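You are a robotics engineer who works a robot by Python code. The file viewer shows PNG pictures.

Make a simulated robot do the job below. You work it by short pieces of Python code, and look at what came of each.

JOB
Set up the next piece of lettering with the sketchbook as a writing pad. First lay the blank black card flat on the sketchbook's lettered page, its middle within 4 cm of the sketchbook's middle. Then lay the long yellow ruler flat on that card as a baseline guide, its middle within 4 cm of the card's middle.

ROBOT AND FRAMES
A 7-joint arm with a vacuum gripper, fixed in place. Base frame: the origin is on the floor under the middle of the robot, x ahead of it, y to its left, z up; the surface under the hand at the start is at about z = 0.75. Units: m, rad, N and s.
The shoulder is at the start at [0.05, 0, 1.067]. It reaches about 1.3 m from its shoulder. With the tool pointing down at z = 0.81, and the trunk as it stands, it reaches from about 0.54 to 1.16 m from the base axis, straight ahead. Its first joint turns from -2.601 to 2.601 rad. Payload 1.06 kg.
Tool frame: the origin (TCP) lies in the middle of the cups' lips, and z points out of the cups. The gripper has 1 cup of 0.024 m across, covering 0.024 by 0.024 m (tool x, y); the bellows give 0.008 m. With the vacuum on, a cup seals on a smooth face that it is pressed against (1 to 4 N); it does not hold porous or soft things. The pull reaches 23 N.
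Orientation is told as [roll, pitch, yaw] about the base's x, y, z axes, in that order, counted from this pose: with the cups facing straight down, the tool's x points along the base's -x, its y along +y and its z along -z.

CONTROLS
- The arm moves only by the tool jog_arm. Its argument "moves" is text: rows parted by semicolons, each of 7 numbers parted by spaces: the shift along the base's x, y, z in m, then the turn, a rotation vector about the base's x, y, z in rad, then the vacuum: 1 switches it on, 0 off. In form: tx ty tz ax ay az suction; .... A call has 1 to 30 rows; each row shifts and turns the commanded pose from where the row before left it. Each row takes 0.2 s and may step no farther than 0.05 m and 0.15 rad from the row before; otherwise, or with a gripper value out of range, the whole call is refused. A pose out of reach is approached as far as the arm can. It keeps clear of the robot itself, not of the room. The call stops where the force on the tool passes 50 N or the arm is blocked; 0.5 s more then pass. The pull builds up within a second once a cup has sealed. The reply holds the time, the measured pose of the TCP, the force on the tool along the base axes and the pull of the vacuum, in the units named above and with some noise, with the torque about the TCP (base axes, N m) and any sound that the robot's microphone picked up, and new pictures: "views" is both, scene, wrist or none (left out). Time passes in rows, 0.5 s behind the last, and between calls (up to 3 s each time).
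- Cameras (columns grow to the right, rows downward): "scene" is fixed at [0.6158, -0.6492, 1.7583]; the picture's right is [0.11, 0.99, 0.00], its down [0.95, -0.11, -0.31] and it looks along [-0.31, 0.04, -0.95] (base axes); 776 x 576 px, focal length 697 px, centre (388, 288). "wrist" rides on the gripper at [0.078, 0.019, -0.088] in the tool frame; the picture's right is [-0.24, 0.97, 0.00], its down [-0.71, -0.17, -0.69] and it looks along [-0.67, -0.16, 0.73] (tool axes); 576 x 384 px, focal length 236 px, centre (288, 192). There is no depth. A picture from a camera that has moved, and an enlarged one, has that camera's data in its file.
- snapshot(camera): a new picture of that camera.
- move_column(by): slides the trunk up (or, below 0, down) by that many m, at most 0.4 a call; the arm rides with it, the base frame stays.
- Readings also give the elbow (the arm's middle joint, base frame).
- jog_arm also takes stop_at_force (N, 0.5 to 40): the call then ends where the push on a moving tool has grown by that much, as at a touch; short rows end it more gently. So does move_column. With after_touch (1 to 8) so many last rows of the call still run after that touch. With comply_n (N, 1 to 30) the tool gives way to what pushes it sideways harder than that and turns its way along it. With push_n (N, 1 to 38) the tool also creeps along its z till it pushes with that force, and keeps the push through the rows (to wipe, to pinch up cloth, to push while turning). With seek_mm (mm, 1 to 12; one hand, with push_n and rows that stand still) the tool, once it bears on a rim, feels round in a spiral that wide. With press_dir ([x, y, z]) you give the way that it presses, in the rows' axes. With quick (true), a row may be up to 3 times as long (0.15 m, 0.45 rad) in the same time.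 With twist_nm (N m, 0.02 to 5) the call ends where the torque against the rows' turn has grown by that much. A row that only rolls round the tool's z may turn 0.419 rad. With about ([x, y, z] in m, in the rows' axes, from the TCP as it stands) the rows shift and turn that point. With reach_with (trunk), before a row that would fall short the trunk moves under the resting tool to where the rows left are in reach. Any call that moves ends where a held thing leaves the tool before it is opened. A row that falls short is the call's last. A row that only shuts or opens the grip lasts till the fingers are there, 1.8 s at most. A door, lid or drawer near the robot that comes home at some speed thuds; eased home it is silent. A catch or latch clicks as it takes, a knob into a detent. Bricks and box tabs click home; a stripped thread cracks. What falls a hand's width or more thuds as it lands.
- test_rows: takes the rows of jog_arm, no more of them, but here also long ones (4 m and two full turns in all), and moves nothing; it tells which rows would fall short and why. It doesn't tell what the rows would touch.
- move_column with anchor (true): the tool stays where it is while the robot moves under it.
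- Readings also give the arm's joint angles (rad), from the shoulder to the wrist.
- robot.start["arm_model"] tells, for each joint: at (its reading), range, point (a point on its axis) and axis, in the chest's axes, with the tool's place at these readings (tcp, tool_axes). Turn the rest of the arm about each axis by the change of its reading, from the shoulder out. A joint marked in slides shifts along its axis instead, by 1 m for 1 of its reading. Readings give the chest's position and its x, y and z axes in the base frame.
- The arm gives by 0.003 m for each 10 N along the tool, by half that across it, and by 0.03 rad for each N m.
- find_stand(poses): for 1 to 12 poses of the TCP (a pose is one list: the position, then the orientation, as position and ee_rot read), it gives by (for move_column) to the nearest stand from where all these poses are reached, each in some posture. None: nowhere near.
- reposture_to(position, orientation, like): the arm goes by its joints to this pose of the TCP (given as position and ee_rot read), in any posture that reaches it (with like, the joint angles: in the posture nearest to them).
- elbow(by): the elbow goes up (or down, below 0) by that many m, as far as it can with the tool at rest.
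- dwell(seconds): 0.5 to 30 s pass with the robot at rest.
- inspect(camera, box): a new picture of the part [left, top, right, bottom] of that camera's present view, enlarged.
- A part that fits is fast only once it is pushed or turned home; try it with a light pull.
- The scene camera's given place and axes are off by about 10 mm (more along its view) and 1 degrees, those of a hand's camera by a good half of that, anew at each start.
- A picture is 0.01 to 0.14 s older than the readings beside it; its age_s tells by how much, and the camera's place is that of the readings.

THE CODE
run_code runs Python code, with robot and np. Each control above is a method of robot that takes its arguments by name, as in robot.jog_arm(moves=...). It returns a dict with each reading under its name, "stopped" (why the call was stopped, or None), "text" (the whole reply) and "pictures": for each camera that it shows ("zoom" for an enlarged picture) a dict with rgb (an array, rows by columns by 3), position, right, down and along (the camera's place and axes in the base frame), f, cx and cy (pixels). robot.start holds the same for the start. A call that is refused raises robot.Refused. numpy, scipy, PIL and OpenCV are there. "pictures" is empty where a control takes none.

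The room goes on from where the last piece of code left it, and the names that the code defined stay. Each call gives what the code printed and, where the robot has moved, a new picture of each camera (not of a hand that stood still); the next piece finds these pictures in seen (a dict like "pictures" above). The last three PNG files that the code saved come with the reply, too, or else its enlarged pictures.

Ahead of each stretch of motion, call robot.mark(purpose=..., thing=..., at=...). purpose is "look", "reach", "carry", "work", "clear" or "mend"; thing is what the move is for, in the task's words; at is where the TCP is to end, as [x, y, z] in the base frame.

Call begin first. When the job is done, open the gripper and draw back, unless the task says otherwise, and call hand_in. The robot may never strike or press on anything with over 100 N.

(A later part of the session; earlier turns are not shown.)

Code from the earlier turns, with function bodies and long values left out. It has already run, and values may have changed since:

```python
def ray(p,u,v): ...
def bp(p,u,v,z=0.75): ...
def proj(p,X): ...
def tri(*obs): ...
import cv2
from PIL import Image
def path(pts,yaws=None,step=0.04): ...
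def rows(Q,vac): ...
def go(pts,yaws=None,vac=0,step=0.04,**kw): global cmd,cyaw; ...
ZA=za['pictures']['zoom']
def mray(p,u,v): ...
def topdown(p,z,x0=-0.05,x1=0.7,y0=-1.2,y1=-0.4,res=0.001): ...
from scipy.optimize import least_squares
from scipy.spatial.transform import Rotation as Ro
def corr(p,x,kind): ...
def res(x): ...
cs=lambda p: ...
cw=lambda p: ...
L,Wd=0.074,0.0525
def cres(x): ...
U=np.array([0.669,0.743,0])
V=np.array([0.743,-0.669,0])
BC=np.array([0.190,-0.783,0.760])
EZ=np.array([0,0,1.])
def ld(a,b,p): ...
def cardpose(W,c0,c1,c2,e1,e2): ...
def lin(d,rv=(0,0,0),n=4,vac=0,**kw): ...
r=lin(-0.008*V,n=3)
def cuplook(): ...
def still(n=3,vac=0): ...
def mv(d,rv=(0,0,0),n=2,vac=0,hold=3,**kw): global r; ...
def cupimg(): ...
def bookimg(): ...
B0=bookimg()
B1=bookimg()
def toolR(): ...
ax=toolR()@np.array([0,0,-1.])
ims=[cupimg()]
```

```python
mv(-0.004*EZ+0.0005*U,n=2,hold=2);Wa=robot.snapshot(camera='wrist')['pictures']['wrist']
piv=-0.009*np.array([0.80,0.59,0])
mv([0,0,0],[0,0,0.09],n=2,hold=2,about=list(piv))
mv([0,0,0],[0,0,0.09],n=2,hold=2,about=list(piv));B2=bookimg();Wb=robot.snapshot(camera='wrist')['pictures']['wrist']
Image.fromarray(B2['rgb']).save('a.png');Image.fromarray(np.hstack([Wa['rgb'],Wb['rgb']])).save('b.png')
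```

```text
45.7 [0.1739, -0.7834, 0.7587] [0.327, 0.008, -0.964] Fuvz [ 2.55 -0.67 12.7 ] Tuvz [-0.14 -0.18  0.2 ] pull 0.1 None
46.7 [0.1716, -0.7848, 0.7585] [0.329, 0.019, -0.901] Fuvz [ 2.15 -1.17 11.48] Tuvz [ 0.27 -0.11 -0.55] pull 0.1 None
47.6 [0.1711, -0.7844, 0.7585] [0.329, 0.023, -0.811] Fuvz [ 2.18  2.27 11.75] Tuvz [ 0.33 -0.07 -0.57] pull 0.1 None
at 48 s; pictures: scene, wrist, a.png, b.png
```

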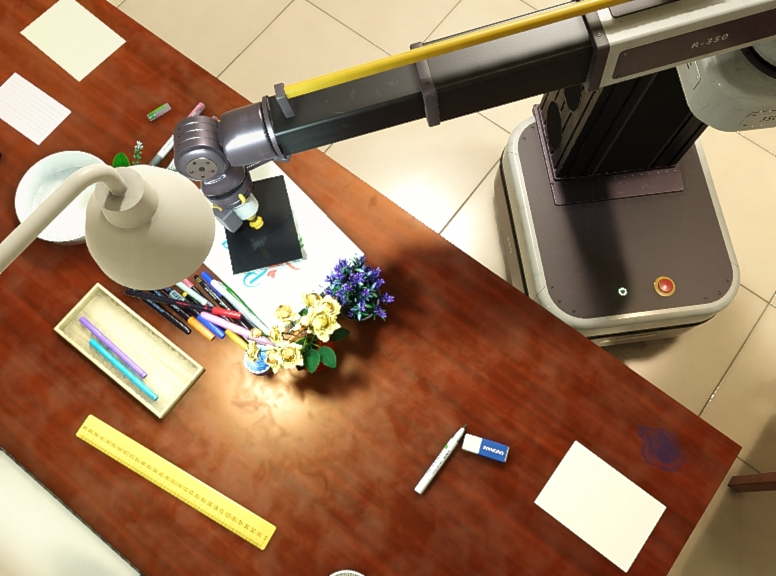

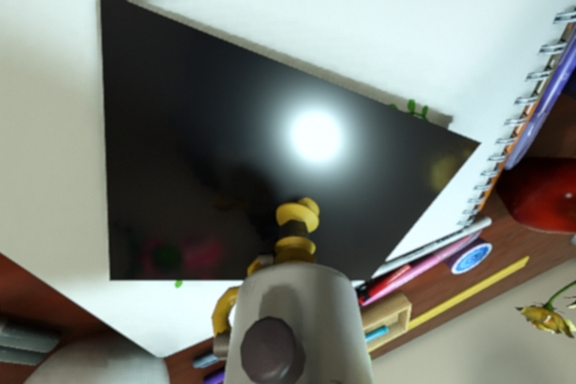

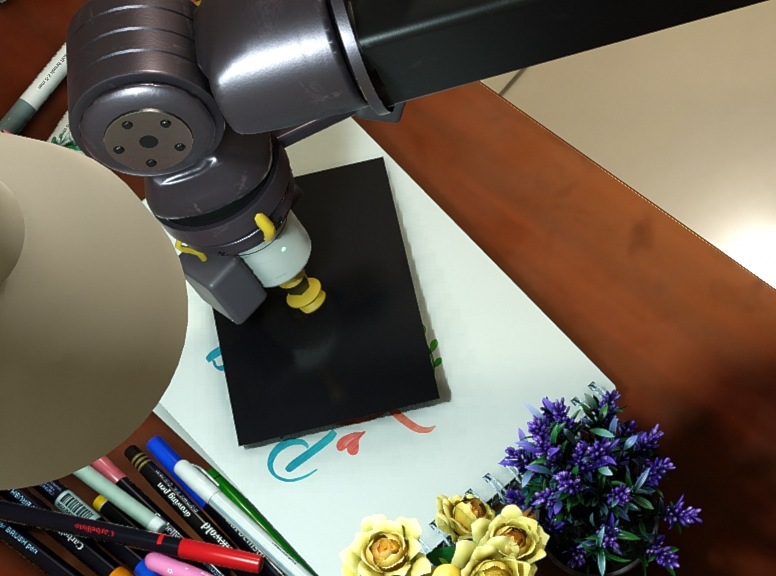

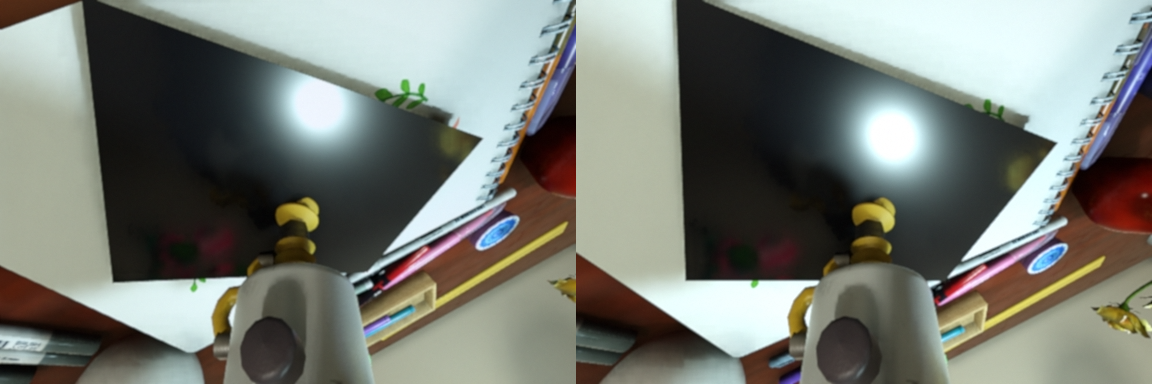

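```python
def uvmap(p,z=0.764,u0=-0.2,u1=0.2,v0=-0.2,v1=0.15,res=0.0005):
    us=np.arange(u0,u1,res);vs=np.arange(v0,v1,res);UU,VV=np.meshgrid(us,vs)
    X=np.array([0.190,-0.783,z])+UU[...,None]*U+VV[...,None]*V
    D=X-p['position'];a=D@p['along']
    u=p['cx']+p['f']*(D@p['right'])/a;v=p['cy']+p['f']*(D@p['down'])/a;u[a<=0]=-1
    return cv2.remap(np.ascontiguousarray(p['rgb']),u.astype(np.float32),v.astype(np.float32),cv2.INTER_LINEAR),us,vs
def grid(im,us,vs):
    im=im.copy()
    for x in np.arange(-0.3,0.3,0.05):
        j=int(round((x-us[0])/(us[1]-us[0])));i=int(round((x-vs[0])/(vs[1]-vs[0])))
        cv2.line(im,(j,0),(j,len(vs)),(0,200,255),1);cv2.putText(im,'%.2f'%x,(j+2,12),0,0.4,(0,255,0))
        cv2.line(im,(0,i),(len(us),i),(0,200,255),1);cv2.putText(im,'%.2f'%x,(2,i-2),0,0.4,(0,255,0))
    return im
def nearedge(B):
    im,us,vs=uvmap(cs(B));f=im.astype(float)+1
    white=(f[...,2]/f[...,0]>0.75)&(f[...,1]>=f[...,0]*0.97)&(f[...,1]>70);red=(f[...,2]/f[...,0]<0.5)&(f[...,1]/f[...,0]<0.62)
    pts=[]
    for j in np.where((us>0.03)&(us<0.115))[0]:
        for i in np.where((vs>-0.15)&(vs<-0.04))[0]:
            if red[i-7:i-2,j].all() and white[i:i+5,j].all(): pts.append((us[j],vs[i]));break
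    if len(pts)<20: return None
    pts=np.array(pts);s=least_squares(lambda c:c[0]*pts[:,0]+c[1]-pts[:,1],[0,-0.09],loss='soft_l1',f_scale=0.0005).x
    return round(-float(np.arctan(s[0])),3),round(float(s[1]),4),len(pts)
print('orig',nearedge(ZA),'B0',nearedge(B0),'B2',nearedge(B2))
robot.mark(purpose='mend',thing='sketchbook',at=[0.170,-0.786,0.770])
mv(0.015*EZ-0.002*U,n=2,hold=0)
mv([0,0,0],[0,0,0.17],n=3,hold=0);B3=bookimg();print(nearedge(B3))
Image.fromarray(grid(*uvmap(cs(B3)))).save('a.png')
```

```text
orig (-0.014, -0.0883, 163) B0 (-0.039, -0.0953, 170) B2 (-0.206, -0.0937, 170)
48.3 [0.169, -0.7857, 0.7684] [0.332, 0.016, -0.802] Fuvz [ 0.88  0.68 -0.8 ] Tuvz [ 0.14  0.04 -0.31] pull 0.1 None
49.2 [0.1691, -0.7856, 0.7672] [0.328, 0.02, -0.631] Fuvz [-0.51  0.19  0.5 ] Tuvz [ 0.18 -0.01 -0.27] pull 0.0 None
(-0.027, -0.0949, 170)
at 49 s; pictures: scene, wrist, a.png
```

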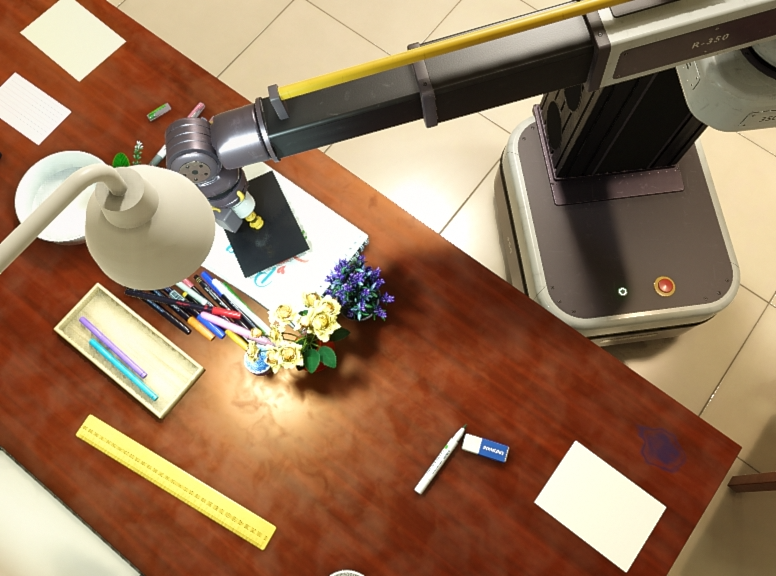

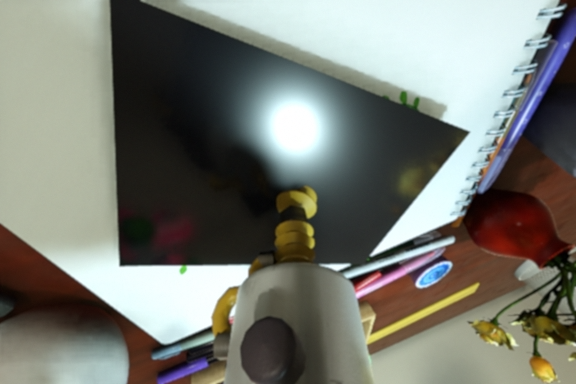

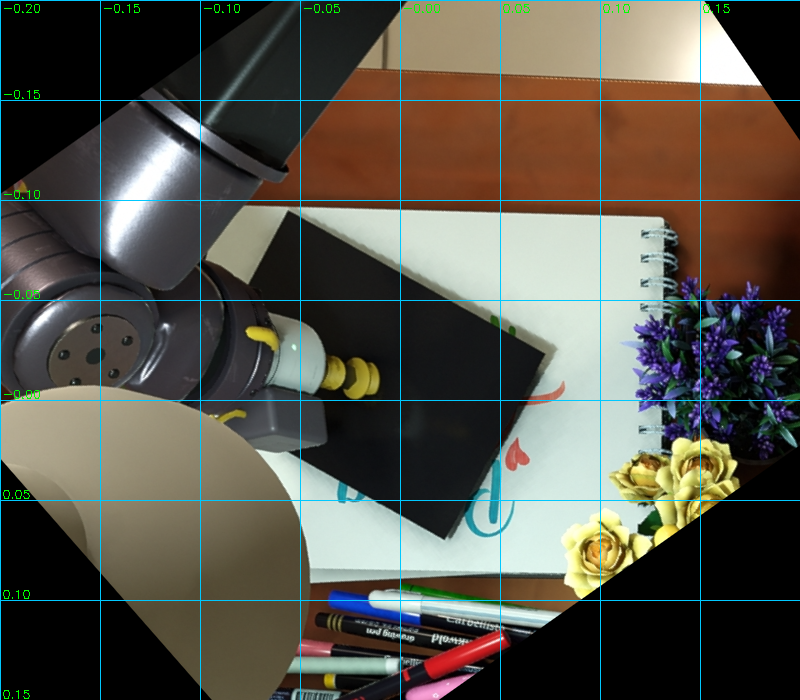

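```python
def lean():
    a=toolR()@EZ;a[2]=0;return a/np.linalg.norm(a)
def tuv(): 
    d=np.array(r['position'])-BC;return round(float(d@U),4),round(float(d@V),4)
def stroke(dyaw,d,piv=0.0045,step=0.14):
    n=int(np.ceil(abs(dyaw)/step))
    mv(d,[0,0,dyaw],n=n,hold=0,about=list(piv*lean()))
    B=bookimg();e=nearedge(B);print('   tcp uv',tuv(),'edge',e);return B,e
robot.mark(purpose='mend',thing='sketchbook page caught on the cup',at=[0.10,-0.725,0.76])
mv(-0.0175*EZ-0.003*lean(),n=3,hold=2)
B,e=stroke(-0.14,[0,0,0])
if e and abs(e[0]+0.027)<0.03:
    B,e=stroke(-0.42,-0.001*V)
    if e and abs(e[0]+0.027)<0.04: B,e=stroke(-0.84,-0.002*V)
Image.fromarray(grid(*uvmap(cs(B)))).save('a.png')
```

```text
50.7 [0.1711, -0.7821, 0.7601] [0.331, 0.02, -0.628] Fuvz [-0.66  3.42 17.18] Tuvz [ 0.22 -0.13 -0.27] pull 0.1 None
51.3 [0.1721, -0.7827, 0.7584] [0.327, 0.006, -0.739] Fuvz [-1.29  3.05 17.5 ] Tuvz [-0.25 -0.11  0.65] pull 0.1 None
   tcp uv (-0.0118, -0.0135) edge (-0.025, -0.0948, 170)
52.3 [0.1735, -0.7852, 0.7588] [0.329, 0.003, -1.159] Fuvz [ 0.21  4.12 18.2 ] Tuvz [-0.11 -0.24  0.61] pull 0.1 None
   tcp uv (-0.0127, -0.0108) edge (-0.025, -0.0948, 170)
53.9 [0.1709, -0.7883, 0.759] [0.329, 0.006, -1.999] Fuvz [-0.96  7.45 18.8 ] Tuvz [ 0.21 -0.31  0.54] pull 0.1 None
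   tcp uv (-0.0167, -0.0106) edge (-0.038, -0.0959, 155)
at 54 s; pictures: scene, wrist, a.png
```

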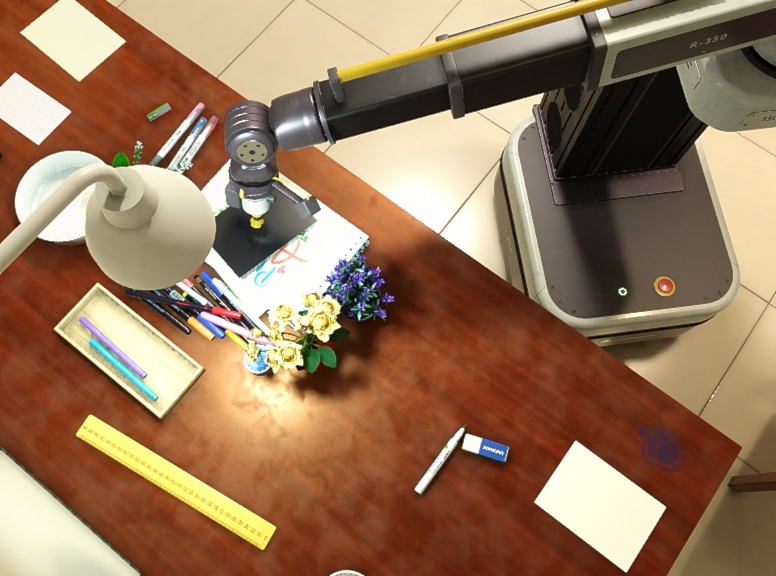

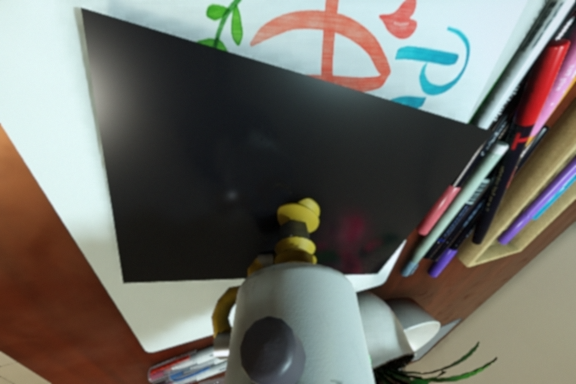

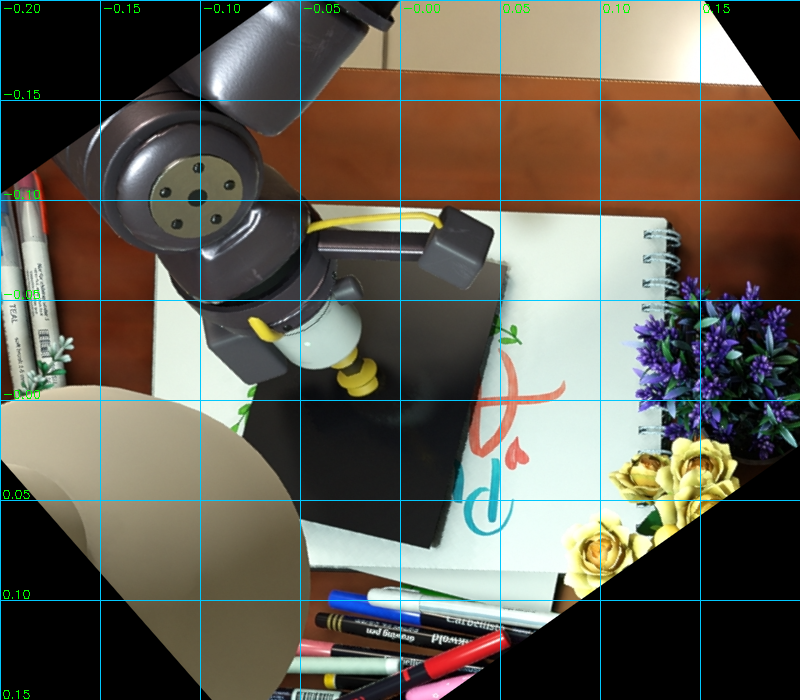

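```python
b=robot.inspect(camera='scene',box=[195,255,305,345]);Image.fromarray(b['pictures']['zoom']['rgb']).save('a.png')
a=robot.inspect(camera='wrist',box=[340,0,576,300]);Image.fromarray(a['pictures']['zoom']['rgb']).resize((1152,768),Image.LANCZOS).save('b.png')
Image.fromarray(grid(*uvmap(cw(seen['wrist']),z=0.766))).save('c.png')
```

```text
at 54 s; pictures: a.png, b.png, c.png
```

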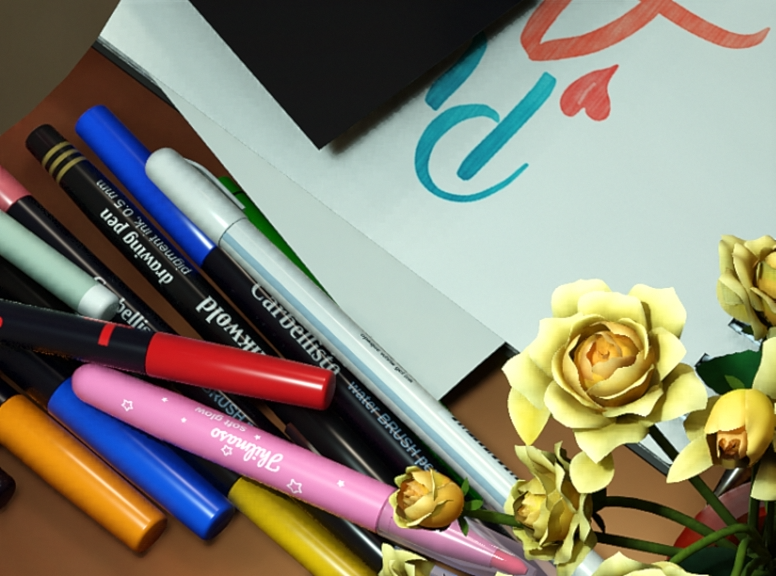

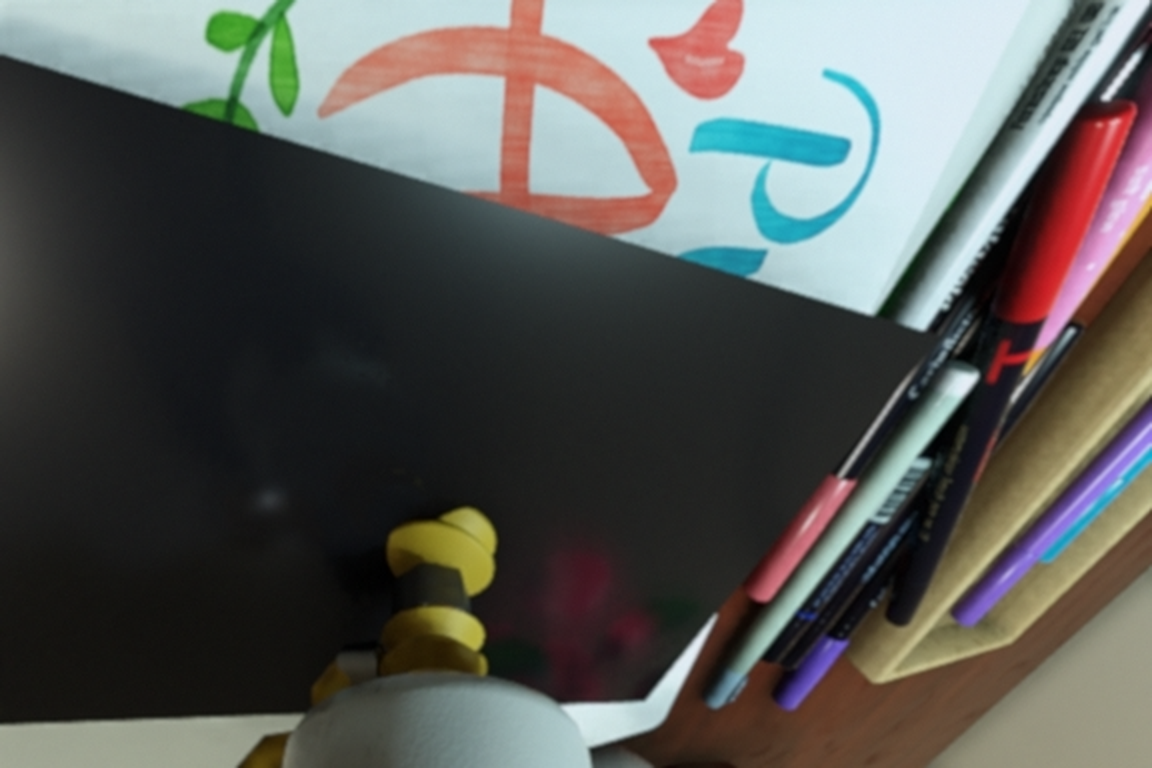

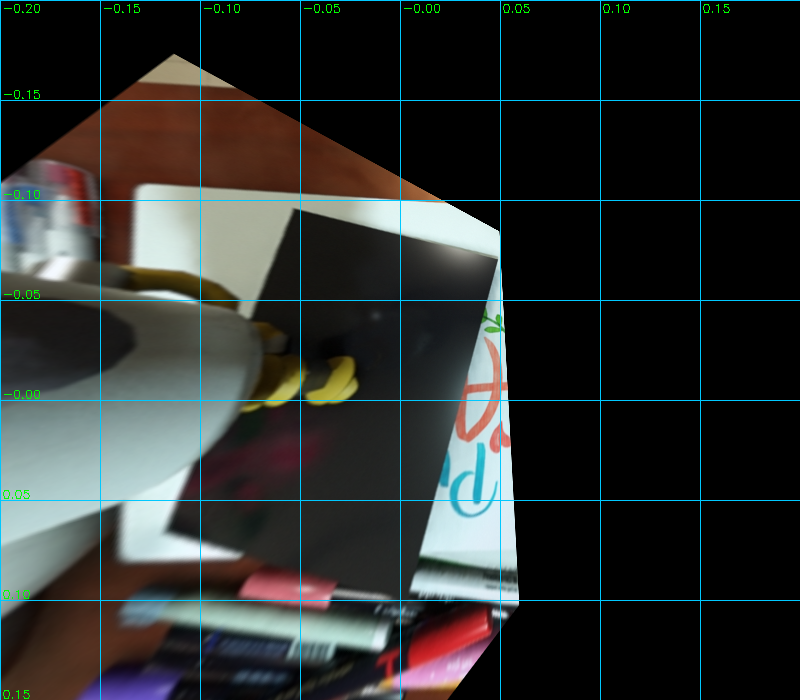

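```python
import glob
fs=sorted(glob.glob('*_zoom.png'));print(fs[-12:])
ims=[np.array(Image.open(f).convert('RGB')) for f in fs[-6:-2]];print([i.shape for i in ims])
Image.fromarray(np.vstack([np.hstack(ims[:2]),np.hstack(ims[2:])])).save('a.png')
```

```text
[]
[]
Traceback (most recent call last):
  File "code38", line 5, in <module>
    Image.fromarray(np.vstack([np.hstack(ims[:2]),np.hstack(ims[2:])])).save('a.png')
                               ~~~~~~~~~^^^^^^^^^
ValueError: need at least one array to concatenate
at 54 s; pictures: none, as the robot has not moved
```

```python
log=[B]
B,e=stroke(0.28,-0.001*V,piv=0.003);log.append(B)
B,e=stroke(0.28,-0.001*V,piv=0.003);log.append(B)
def show(Bs,name='a.png'):
    Image.fromarray(np.hstack([grid(*uvmap(cs(b),u0=-0.14,u1=0.16,v0=-0.19,v1=0.14,res=0.0006)) for b in Bs])).save(name)
show(log)
```

```text
54.8 [0.1716, -0.7861, 0.7595] [0.329, 0.021, -1.758] Fuvz [ 0.7  6.9 17.7] Tuvz [ 0.37  0.15 -0.47] pull 0.1 None
   tcp uv (-0.0146, -0.0116) edge (-0.039, -0.0962, 166)
55.6 [0.1712, -0.7841, 0.7594] [0.333, 0.027, -1.483] Fuvz [ 1.99  3.86 17.7 ] Tuvz [ 0.39  0.03 -0.44] pull 0.0 None
   tcp uv (-0.0134, -0.0132) edge (-0.039, -0.0962, 169)
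at 56 s; pictures: scene, wrist, a.png
```

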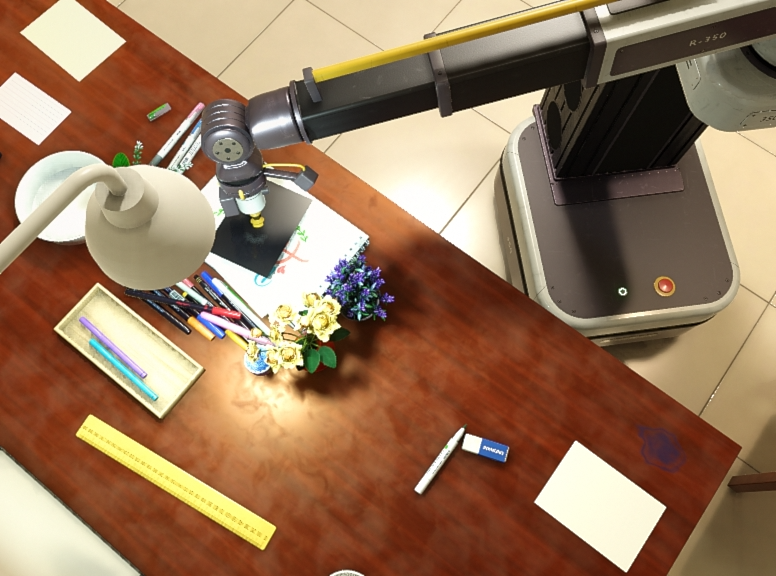

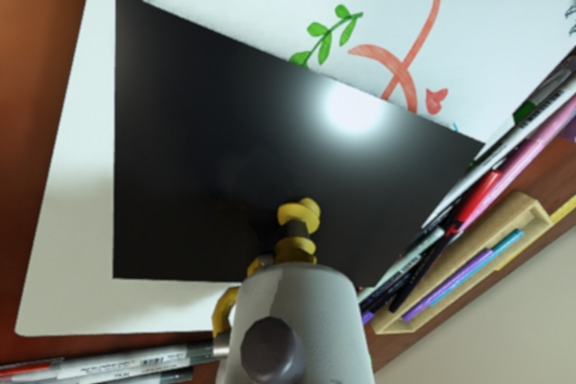

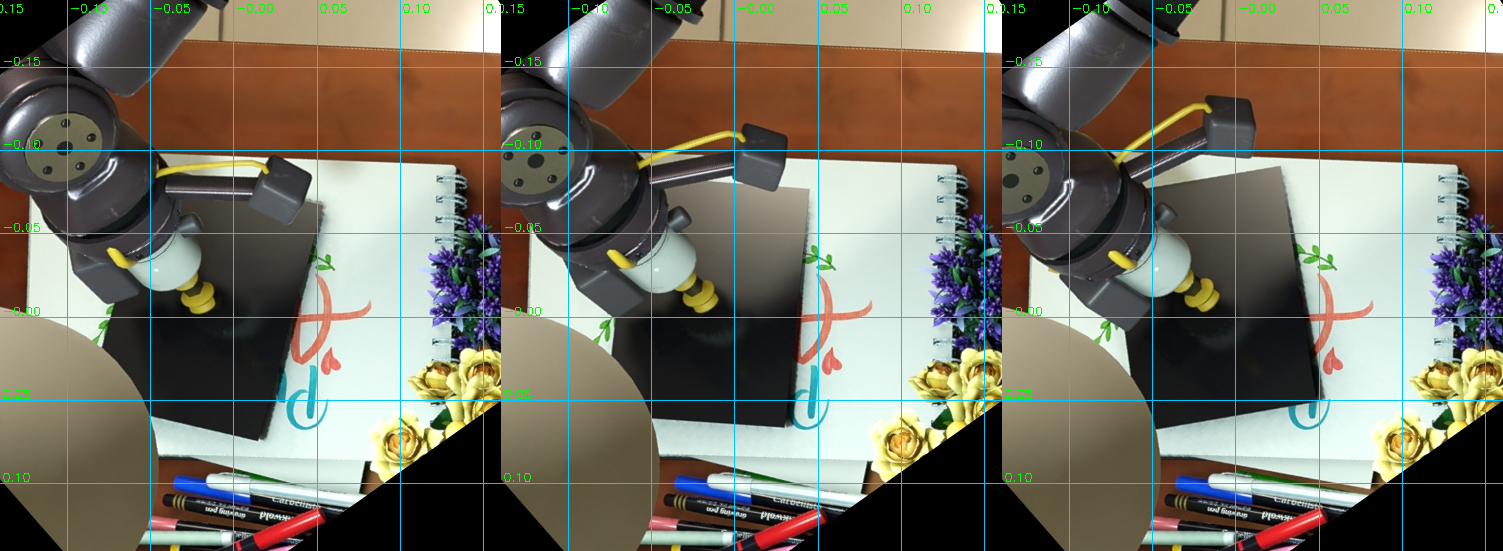

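```python
log=[]
B,e=stroke(-1.4,-0.005*V,piv=0.002);log.append(B)
B,e=stroke(1.26,-0.007*V,piv=0.002);log.append(B)
show(log)
```

```text
58.2 [0.1635, -0.7844, 0.7587] [0.336, 0.003, -2.84] Fuvz [-6.45  1.5  18.3 ] Tuvz [ 0.31 -0.15  0.55] pull 0.1 None
   tcp uv (-0.0188, -0.0188) edge (-0.093, -0.1021, 170)
60.4 [0.1623, -0.7773, 0.7586] [0.333, 0.022, -1.619] Fuvz [ 6.21  3.02 18.8 ] Tuvz [ 0.33 -0.04 -0.45] pull 0.1 None
   tcp uv (-0.0143, -0.0244) edge (-0.062, -0.1067, 157)
at 60 s; pictures: scene, wrist, a.png
```

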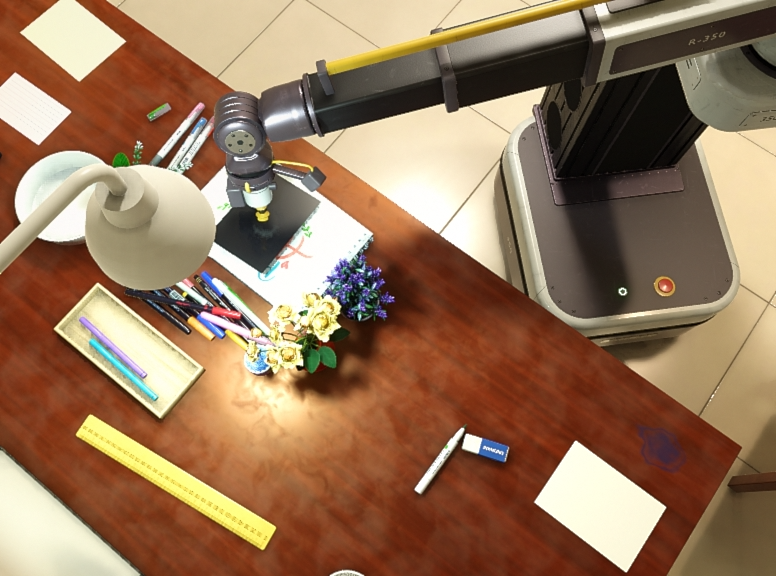

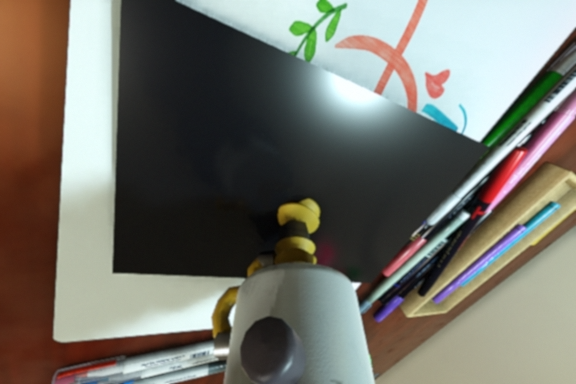

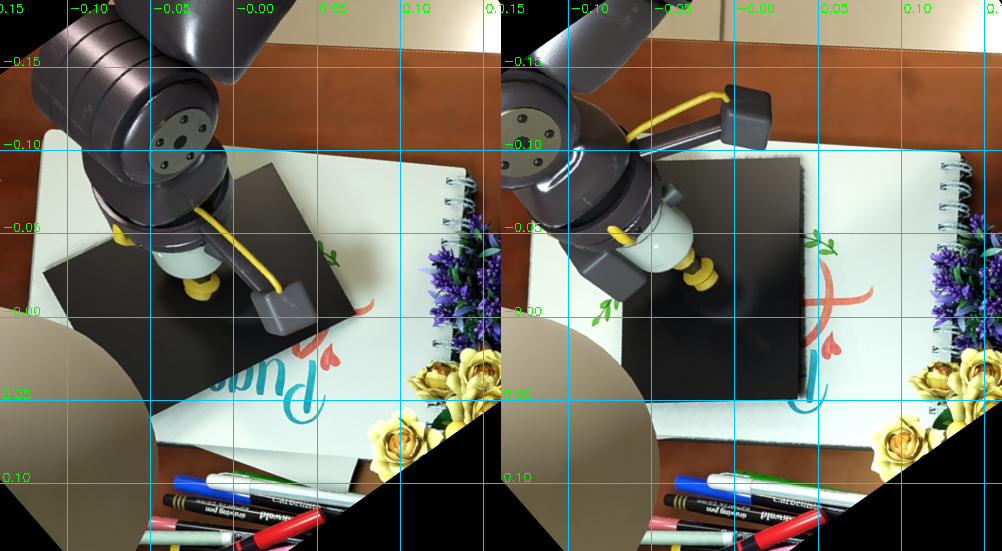

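```python
def tiltaxis(): return np.cross(EZ,lean())
log=[B];Ws=[robot.snapshot(camera='wrist')['pictures']['wrist']]
mv(-0.004*EZ,-0.20*tiltaxis(),n=3,hold=2,about=list(0.012*(toolR()@EZ)))
print('T tilt',np.array(r['ft_torque'])@tiltaxis());Ws.append(robot.snapshot(camera='wrist')['pictures']['wrist'])
B,e=stroke(0.14,[0,0,0],piv=0.002)
if e and abs(e[0]+0.062)<0.04:
    B,e=stroke(0.28,[0,0,0],piv=0.002)
log.append(B);Ws.append(robot.snapshot(camera='wrist')['pictures']['wrist'])
show(log);Image.fromarray(np.hstack([w['rgb'] for w in Ws[1:]])).save('b.png')
```

```text
61.5 [0.1603, -0.7762, 0.7568] [0.148, 0.009, -1.623] Fuvz [ 1.43  4.87 22.11] Tuvz [-0.15  0.43 -0.56] pull 0.1 None
T tilt 0.4017663679776867
62.2 [0.1596, -0.776, 0.7563] [0.149, 0.013, -1.505] Fuvz [ 0.54  3.28 24.2 ] Tuvz [ 0.05  0.58 -1.1 ] pull 0.1 None
   tcp uv (-0.0151, -0.0273) edge (-0.059, -0.1065, 163)
63.1 [0.1594, -0.7751, 0.7575] [0.15, 0.018, -1.231] Fuvz [ 0.51  3.85 24.2 ] Tuvz [ 0.24  0.58 -1.14] pull 0.1 None
   tcp uv (-0.0146, -0.028) edge (-0.059, -0.1065, 163)
at 63 s; pictures: scene, wrist, a.png, b.png
```

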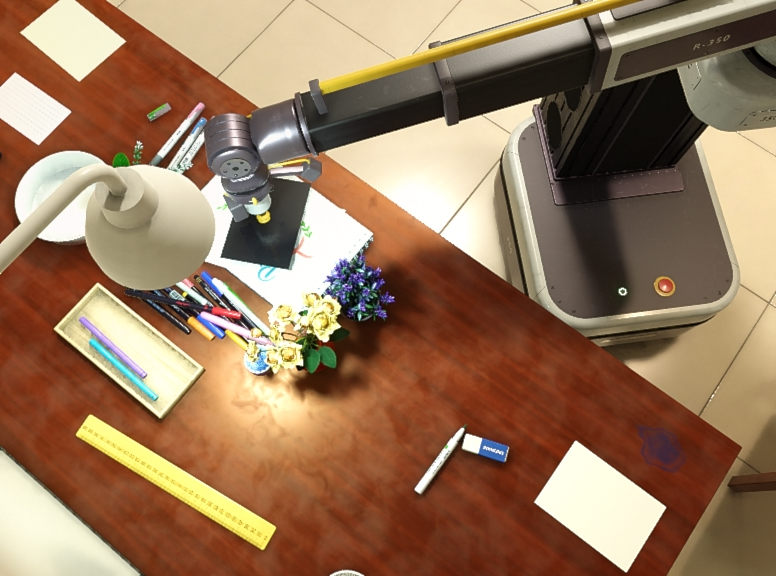

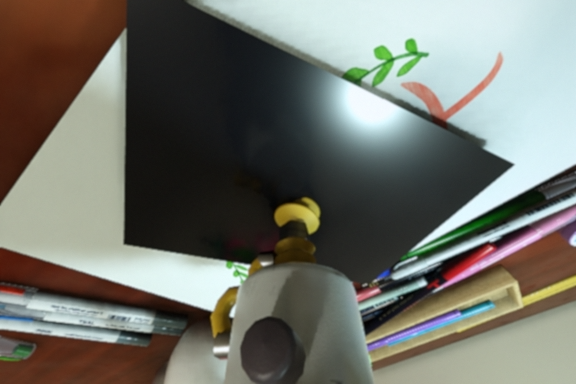

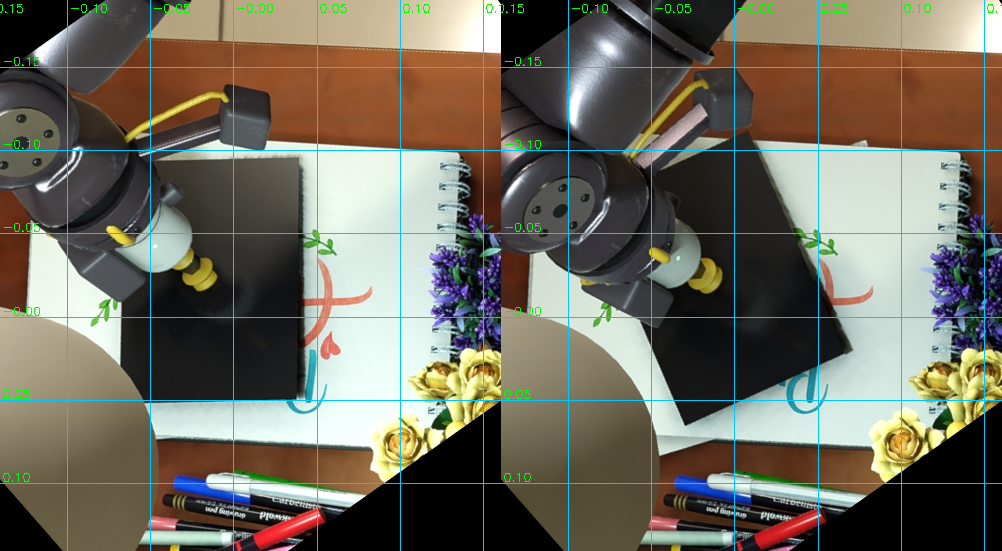

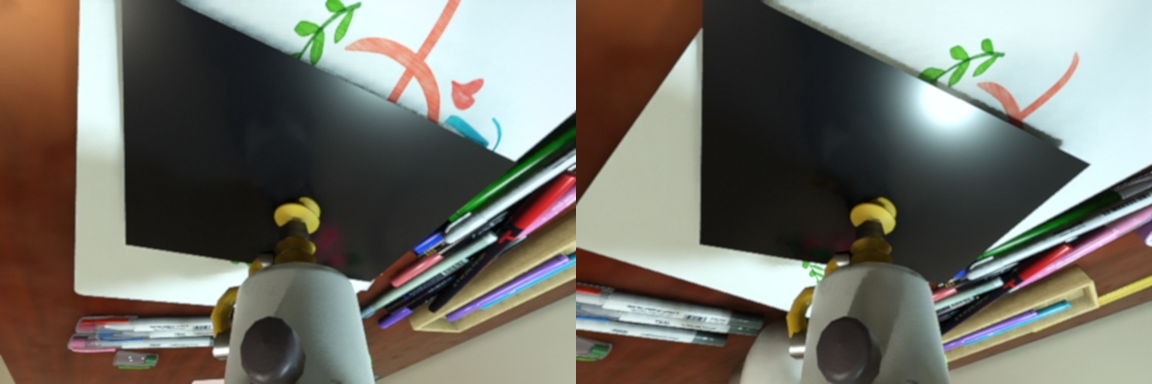

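```python
log=[]
B,e=stroke(-0.60,[0,0,0],piv=0.002);log.append(B)
mv(0.004*EZ,0.20*tiltaxis(),n=3,hold=0,about=list(0.012*(toolR()@EZ)))
B,e=stroke(0.92,[0,0,0],piv=0.005);log.append(B)
show(log)
```

```text
64.7 [0.1587, -0.7773, 0.7567] [0.149, -0.011, -1.744] Fuvz [ 1.43  1.   23.6 ] Tuvz [-0.46 -0.19  1.05] pull 0.1 None
   tcp uv (-0.0167, -0.0271) edge (-0.088, -0.1081, 134)
65.8 [0.1611, -0.7755, 0.7584] [0.33, -0.012, -1.763] Fuvz [ 3.34  3.72 16.4 ] Tuvz [ 0.02 -0.38  0.5 ] pull 0.1 None
67.5 [0.1587, -0.7722, 0.7591] [0.33, 0.003, -0.883] Fuvz [ 2.42 -1.64 18.  ] Tuvz [ 0.28 -0.15 -0.46] pull 0.1 None
   tcp uv (-0.0129, -0.0305) edge (-0.092, -0.1085, 170)
at 68 s; pictures: scene, wrist, a.png
```

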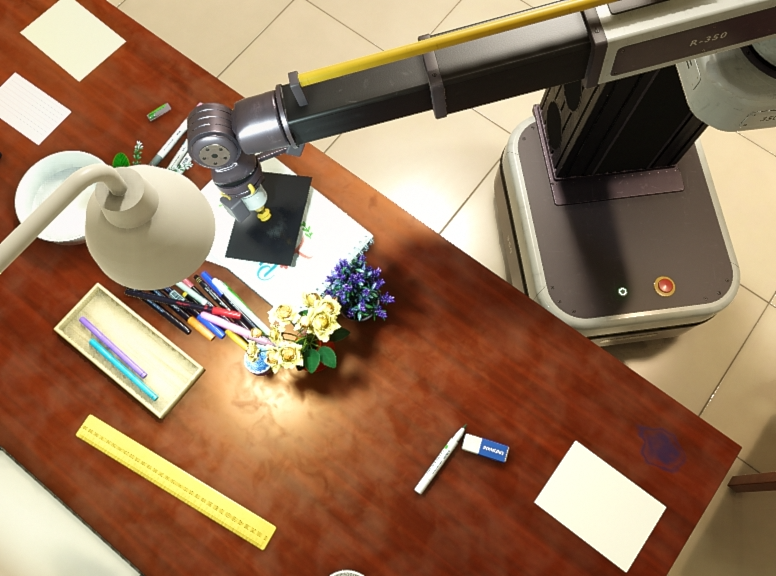

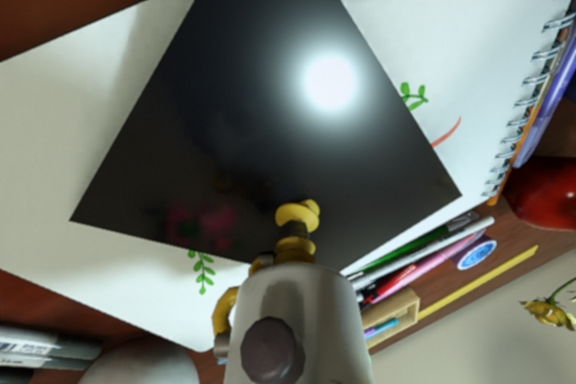

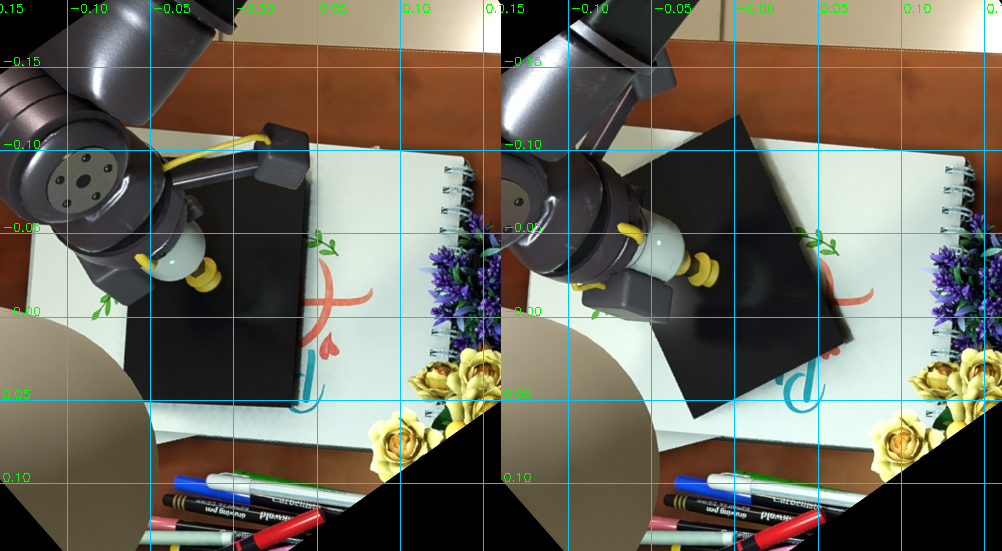

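```python
def cardfit(W,pts,lines,x0):
    P=cw(W)
    def f(x):
        R=Ro.from_euler('xyz',x[3:]).as_matrix();C=[x[:3]+R@np.array([a*L,b*Wd,0]) for a,b in [(1,1),(1,-1),(-1,-1),(-1,1)]]
        q=[proj(P,c) for c in C];f.C=np.array(C)
        return np.r_[np.concatenate([q[i]-p for i,p in pts]),[ld(q[i],q[j],p) for i,j,p in lines]]
    s=least_squares(f,x0);f(s.x);print(s.x,np.abs(s.fun).max());print(np.c_[(f.C-BC)@U,(f.C-BC)@V,f.C[:,2]]);return s.x
W8=seen['wrist']
cardfit(W8,[(0,(462,196)),(2,(70,220))],[(2,3,(193,0)),(0,3,(343,0)),(1,2,(248,263)),(0,1,(340,270))],[0.16,-0.772,0.775,0,0,-0.3])
CA,CB=cuplook()
Image.fromarray(W8['rgb']).resize((1152,768),Image.LANCZOS).save('c.png')
```

```text
[ 0.163  -0.7713  0.7736  0.1507  0.0119 -0.3119] 1.3702262129585847
[[ 0.0683  0.0185  0.7806]
 [-0.0265  0.0607  0.7649]
 [-0.087  -0.0743  0.7666]
 [ 0.0078 -0.1166  0.7824]]
at 68 s; pictures: a.png, b.png, c.png
```

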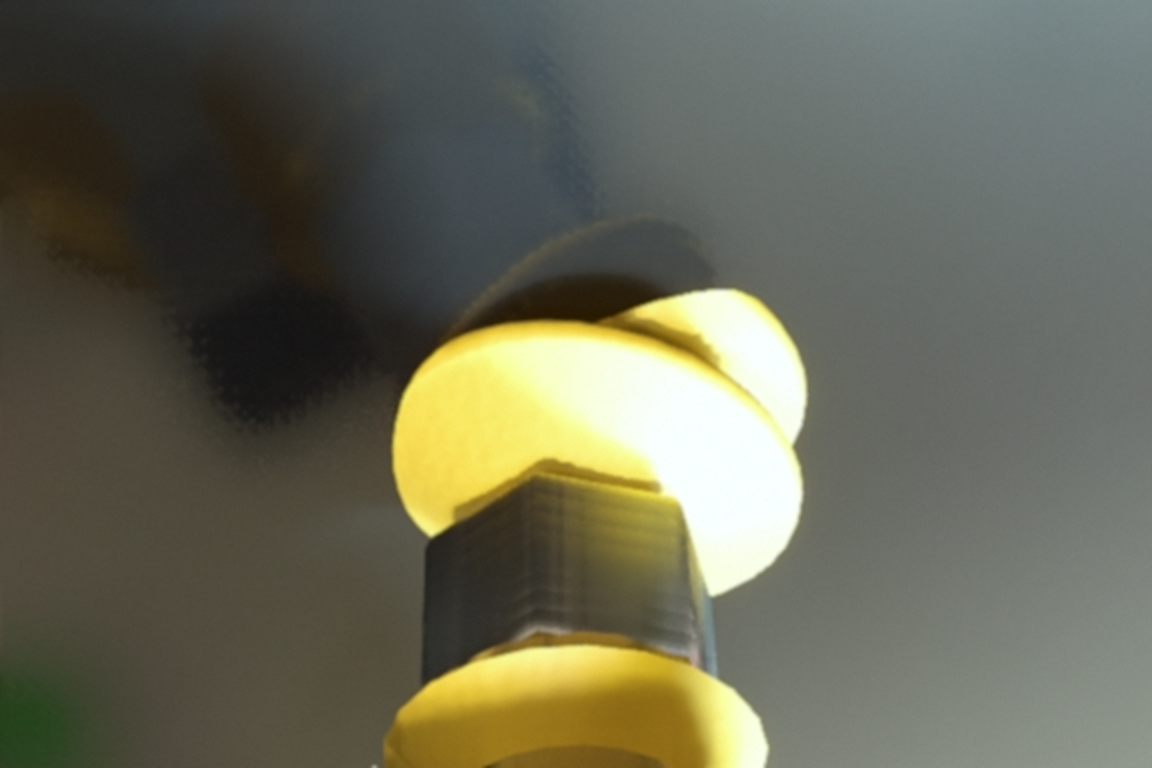

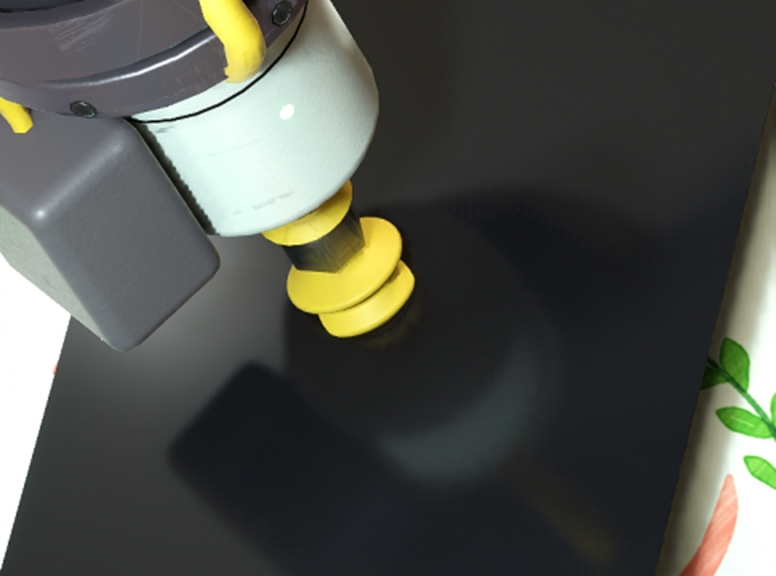

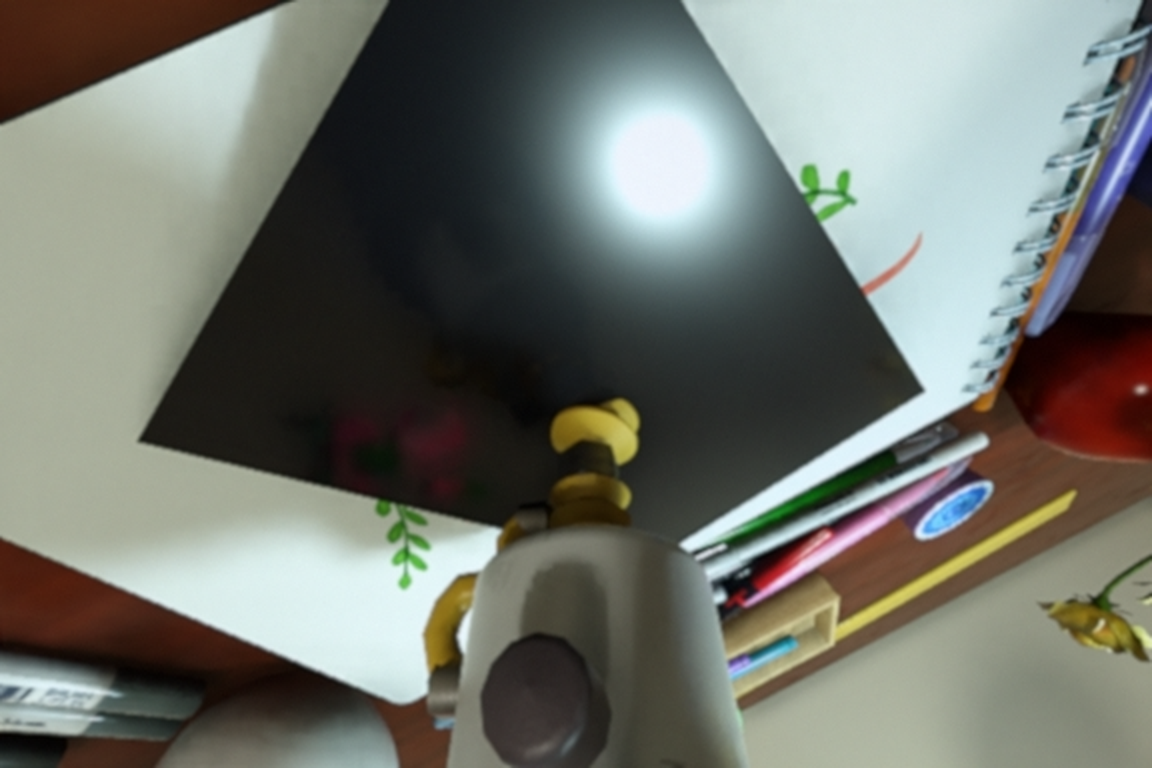

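```python
log=[];ims=[cupimg()]
mv(0.021*EZ+0.003*lean(),n=3,hold=0)
mv([0,0,0],0.2*tiltaxis(),n=2,hold=2,about=list(0.012*(toolR()@EZ)));ims.append(cupimg())
B=bookimg();log.append(B);print(tuv(),nearedge(B));Wa=robot.snapshot(camera='wrist')['pictures']['wrist']
mv(-0.007*U-0.002*V,n=4,hold=2);ims.append(cupimg())
B=bookimg();log.append(B);print(tuv(),nearedge(B));Wb=robot.snapshot(camera='wrist')['pictures']['wrist']
show(log);Image.fromarray(np.hstack(ims)[:384]).save('b.png');Image.fromarray(np.hstack([Wa['rgb'],Wb['rgb']])).save('c.png')
```

```text
68.6 [0.1574, -0.7731, 0.7709] [0.33, 0.003, -0.869] Fuvz [ 0.77 -1.09 -0.8 ] Tuvz [ 0.08  0.03 -0.21] pull 0.0 None
69.5 [0.1597, -0.7725, 0.7736] [0.534, 0.0, -0.87] Fuvz [ 1.08 -0.35 -0.21] Tuvz [ 0.03  0.   -0.08] pull 0.1 None
(-0.0125, -0.0295) (-0.09, -0.1093, 159)
70.8 [0.1525, -0.7774, 0.7727] [0.534, 0.0, -0.868] Fuvz [ 1.62 -0.04 -0.41] Tuvz [0.01 0.01 0.03] pull 0.1 None
(-0.0209, -0.0316) (-0.086, -0.1101, 148)
at 71 s; pictures: scene, wrist, a.png, b.png, c.png
```

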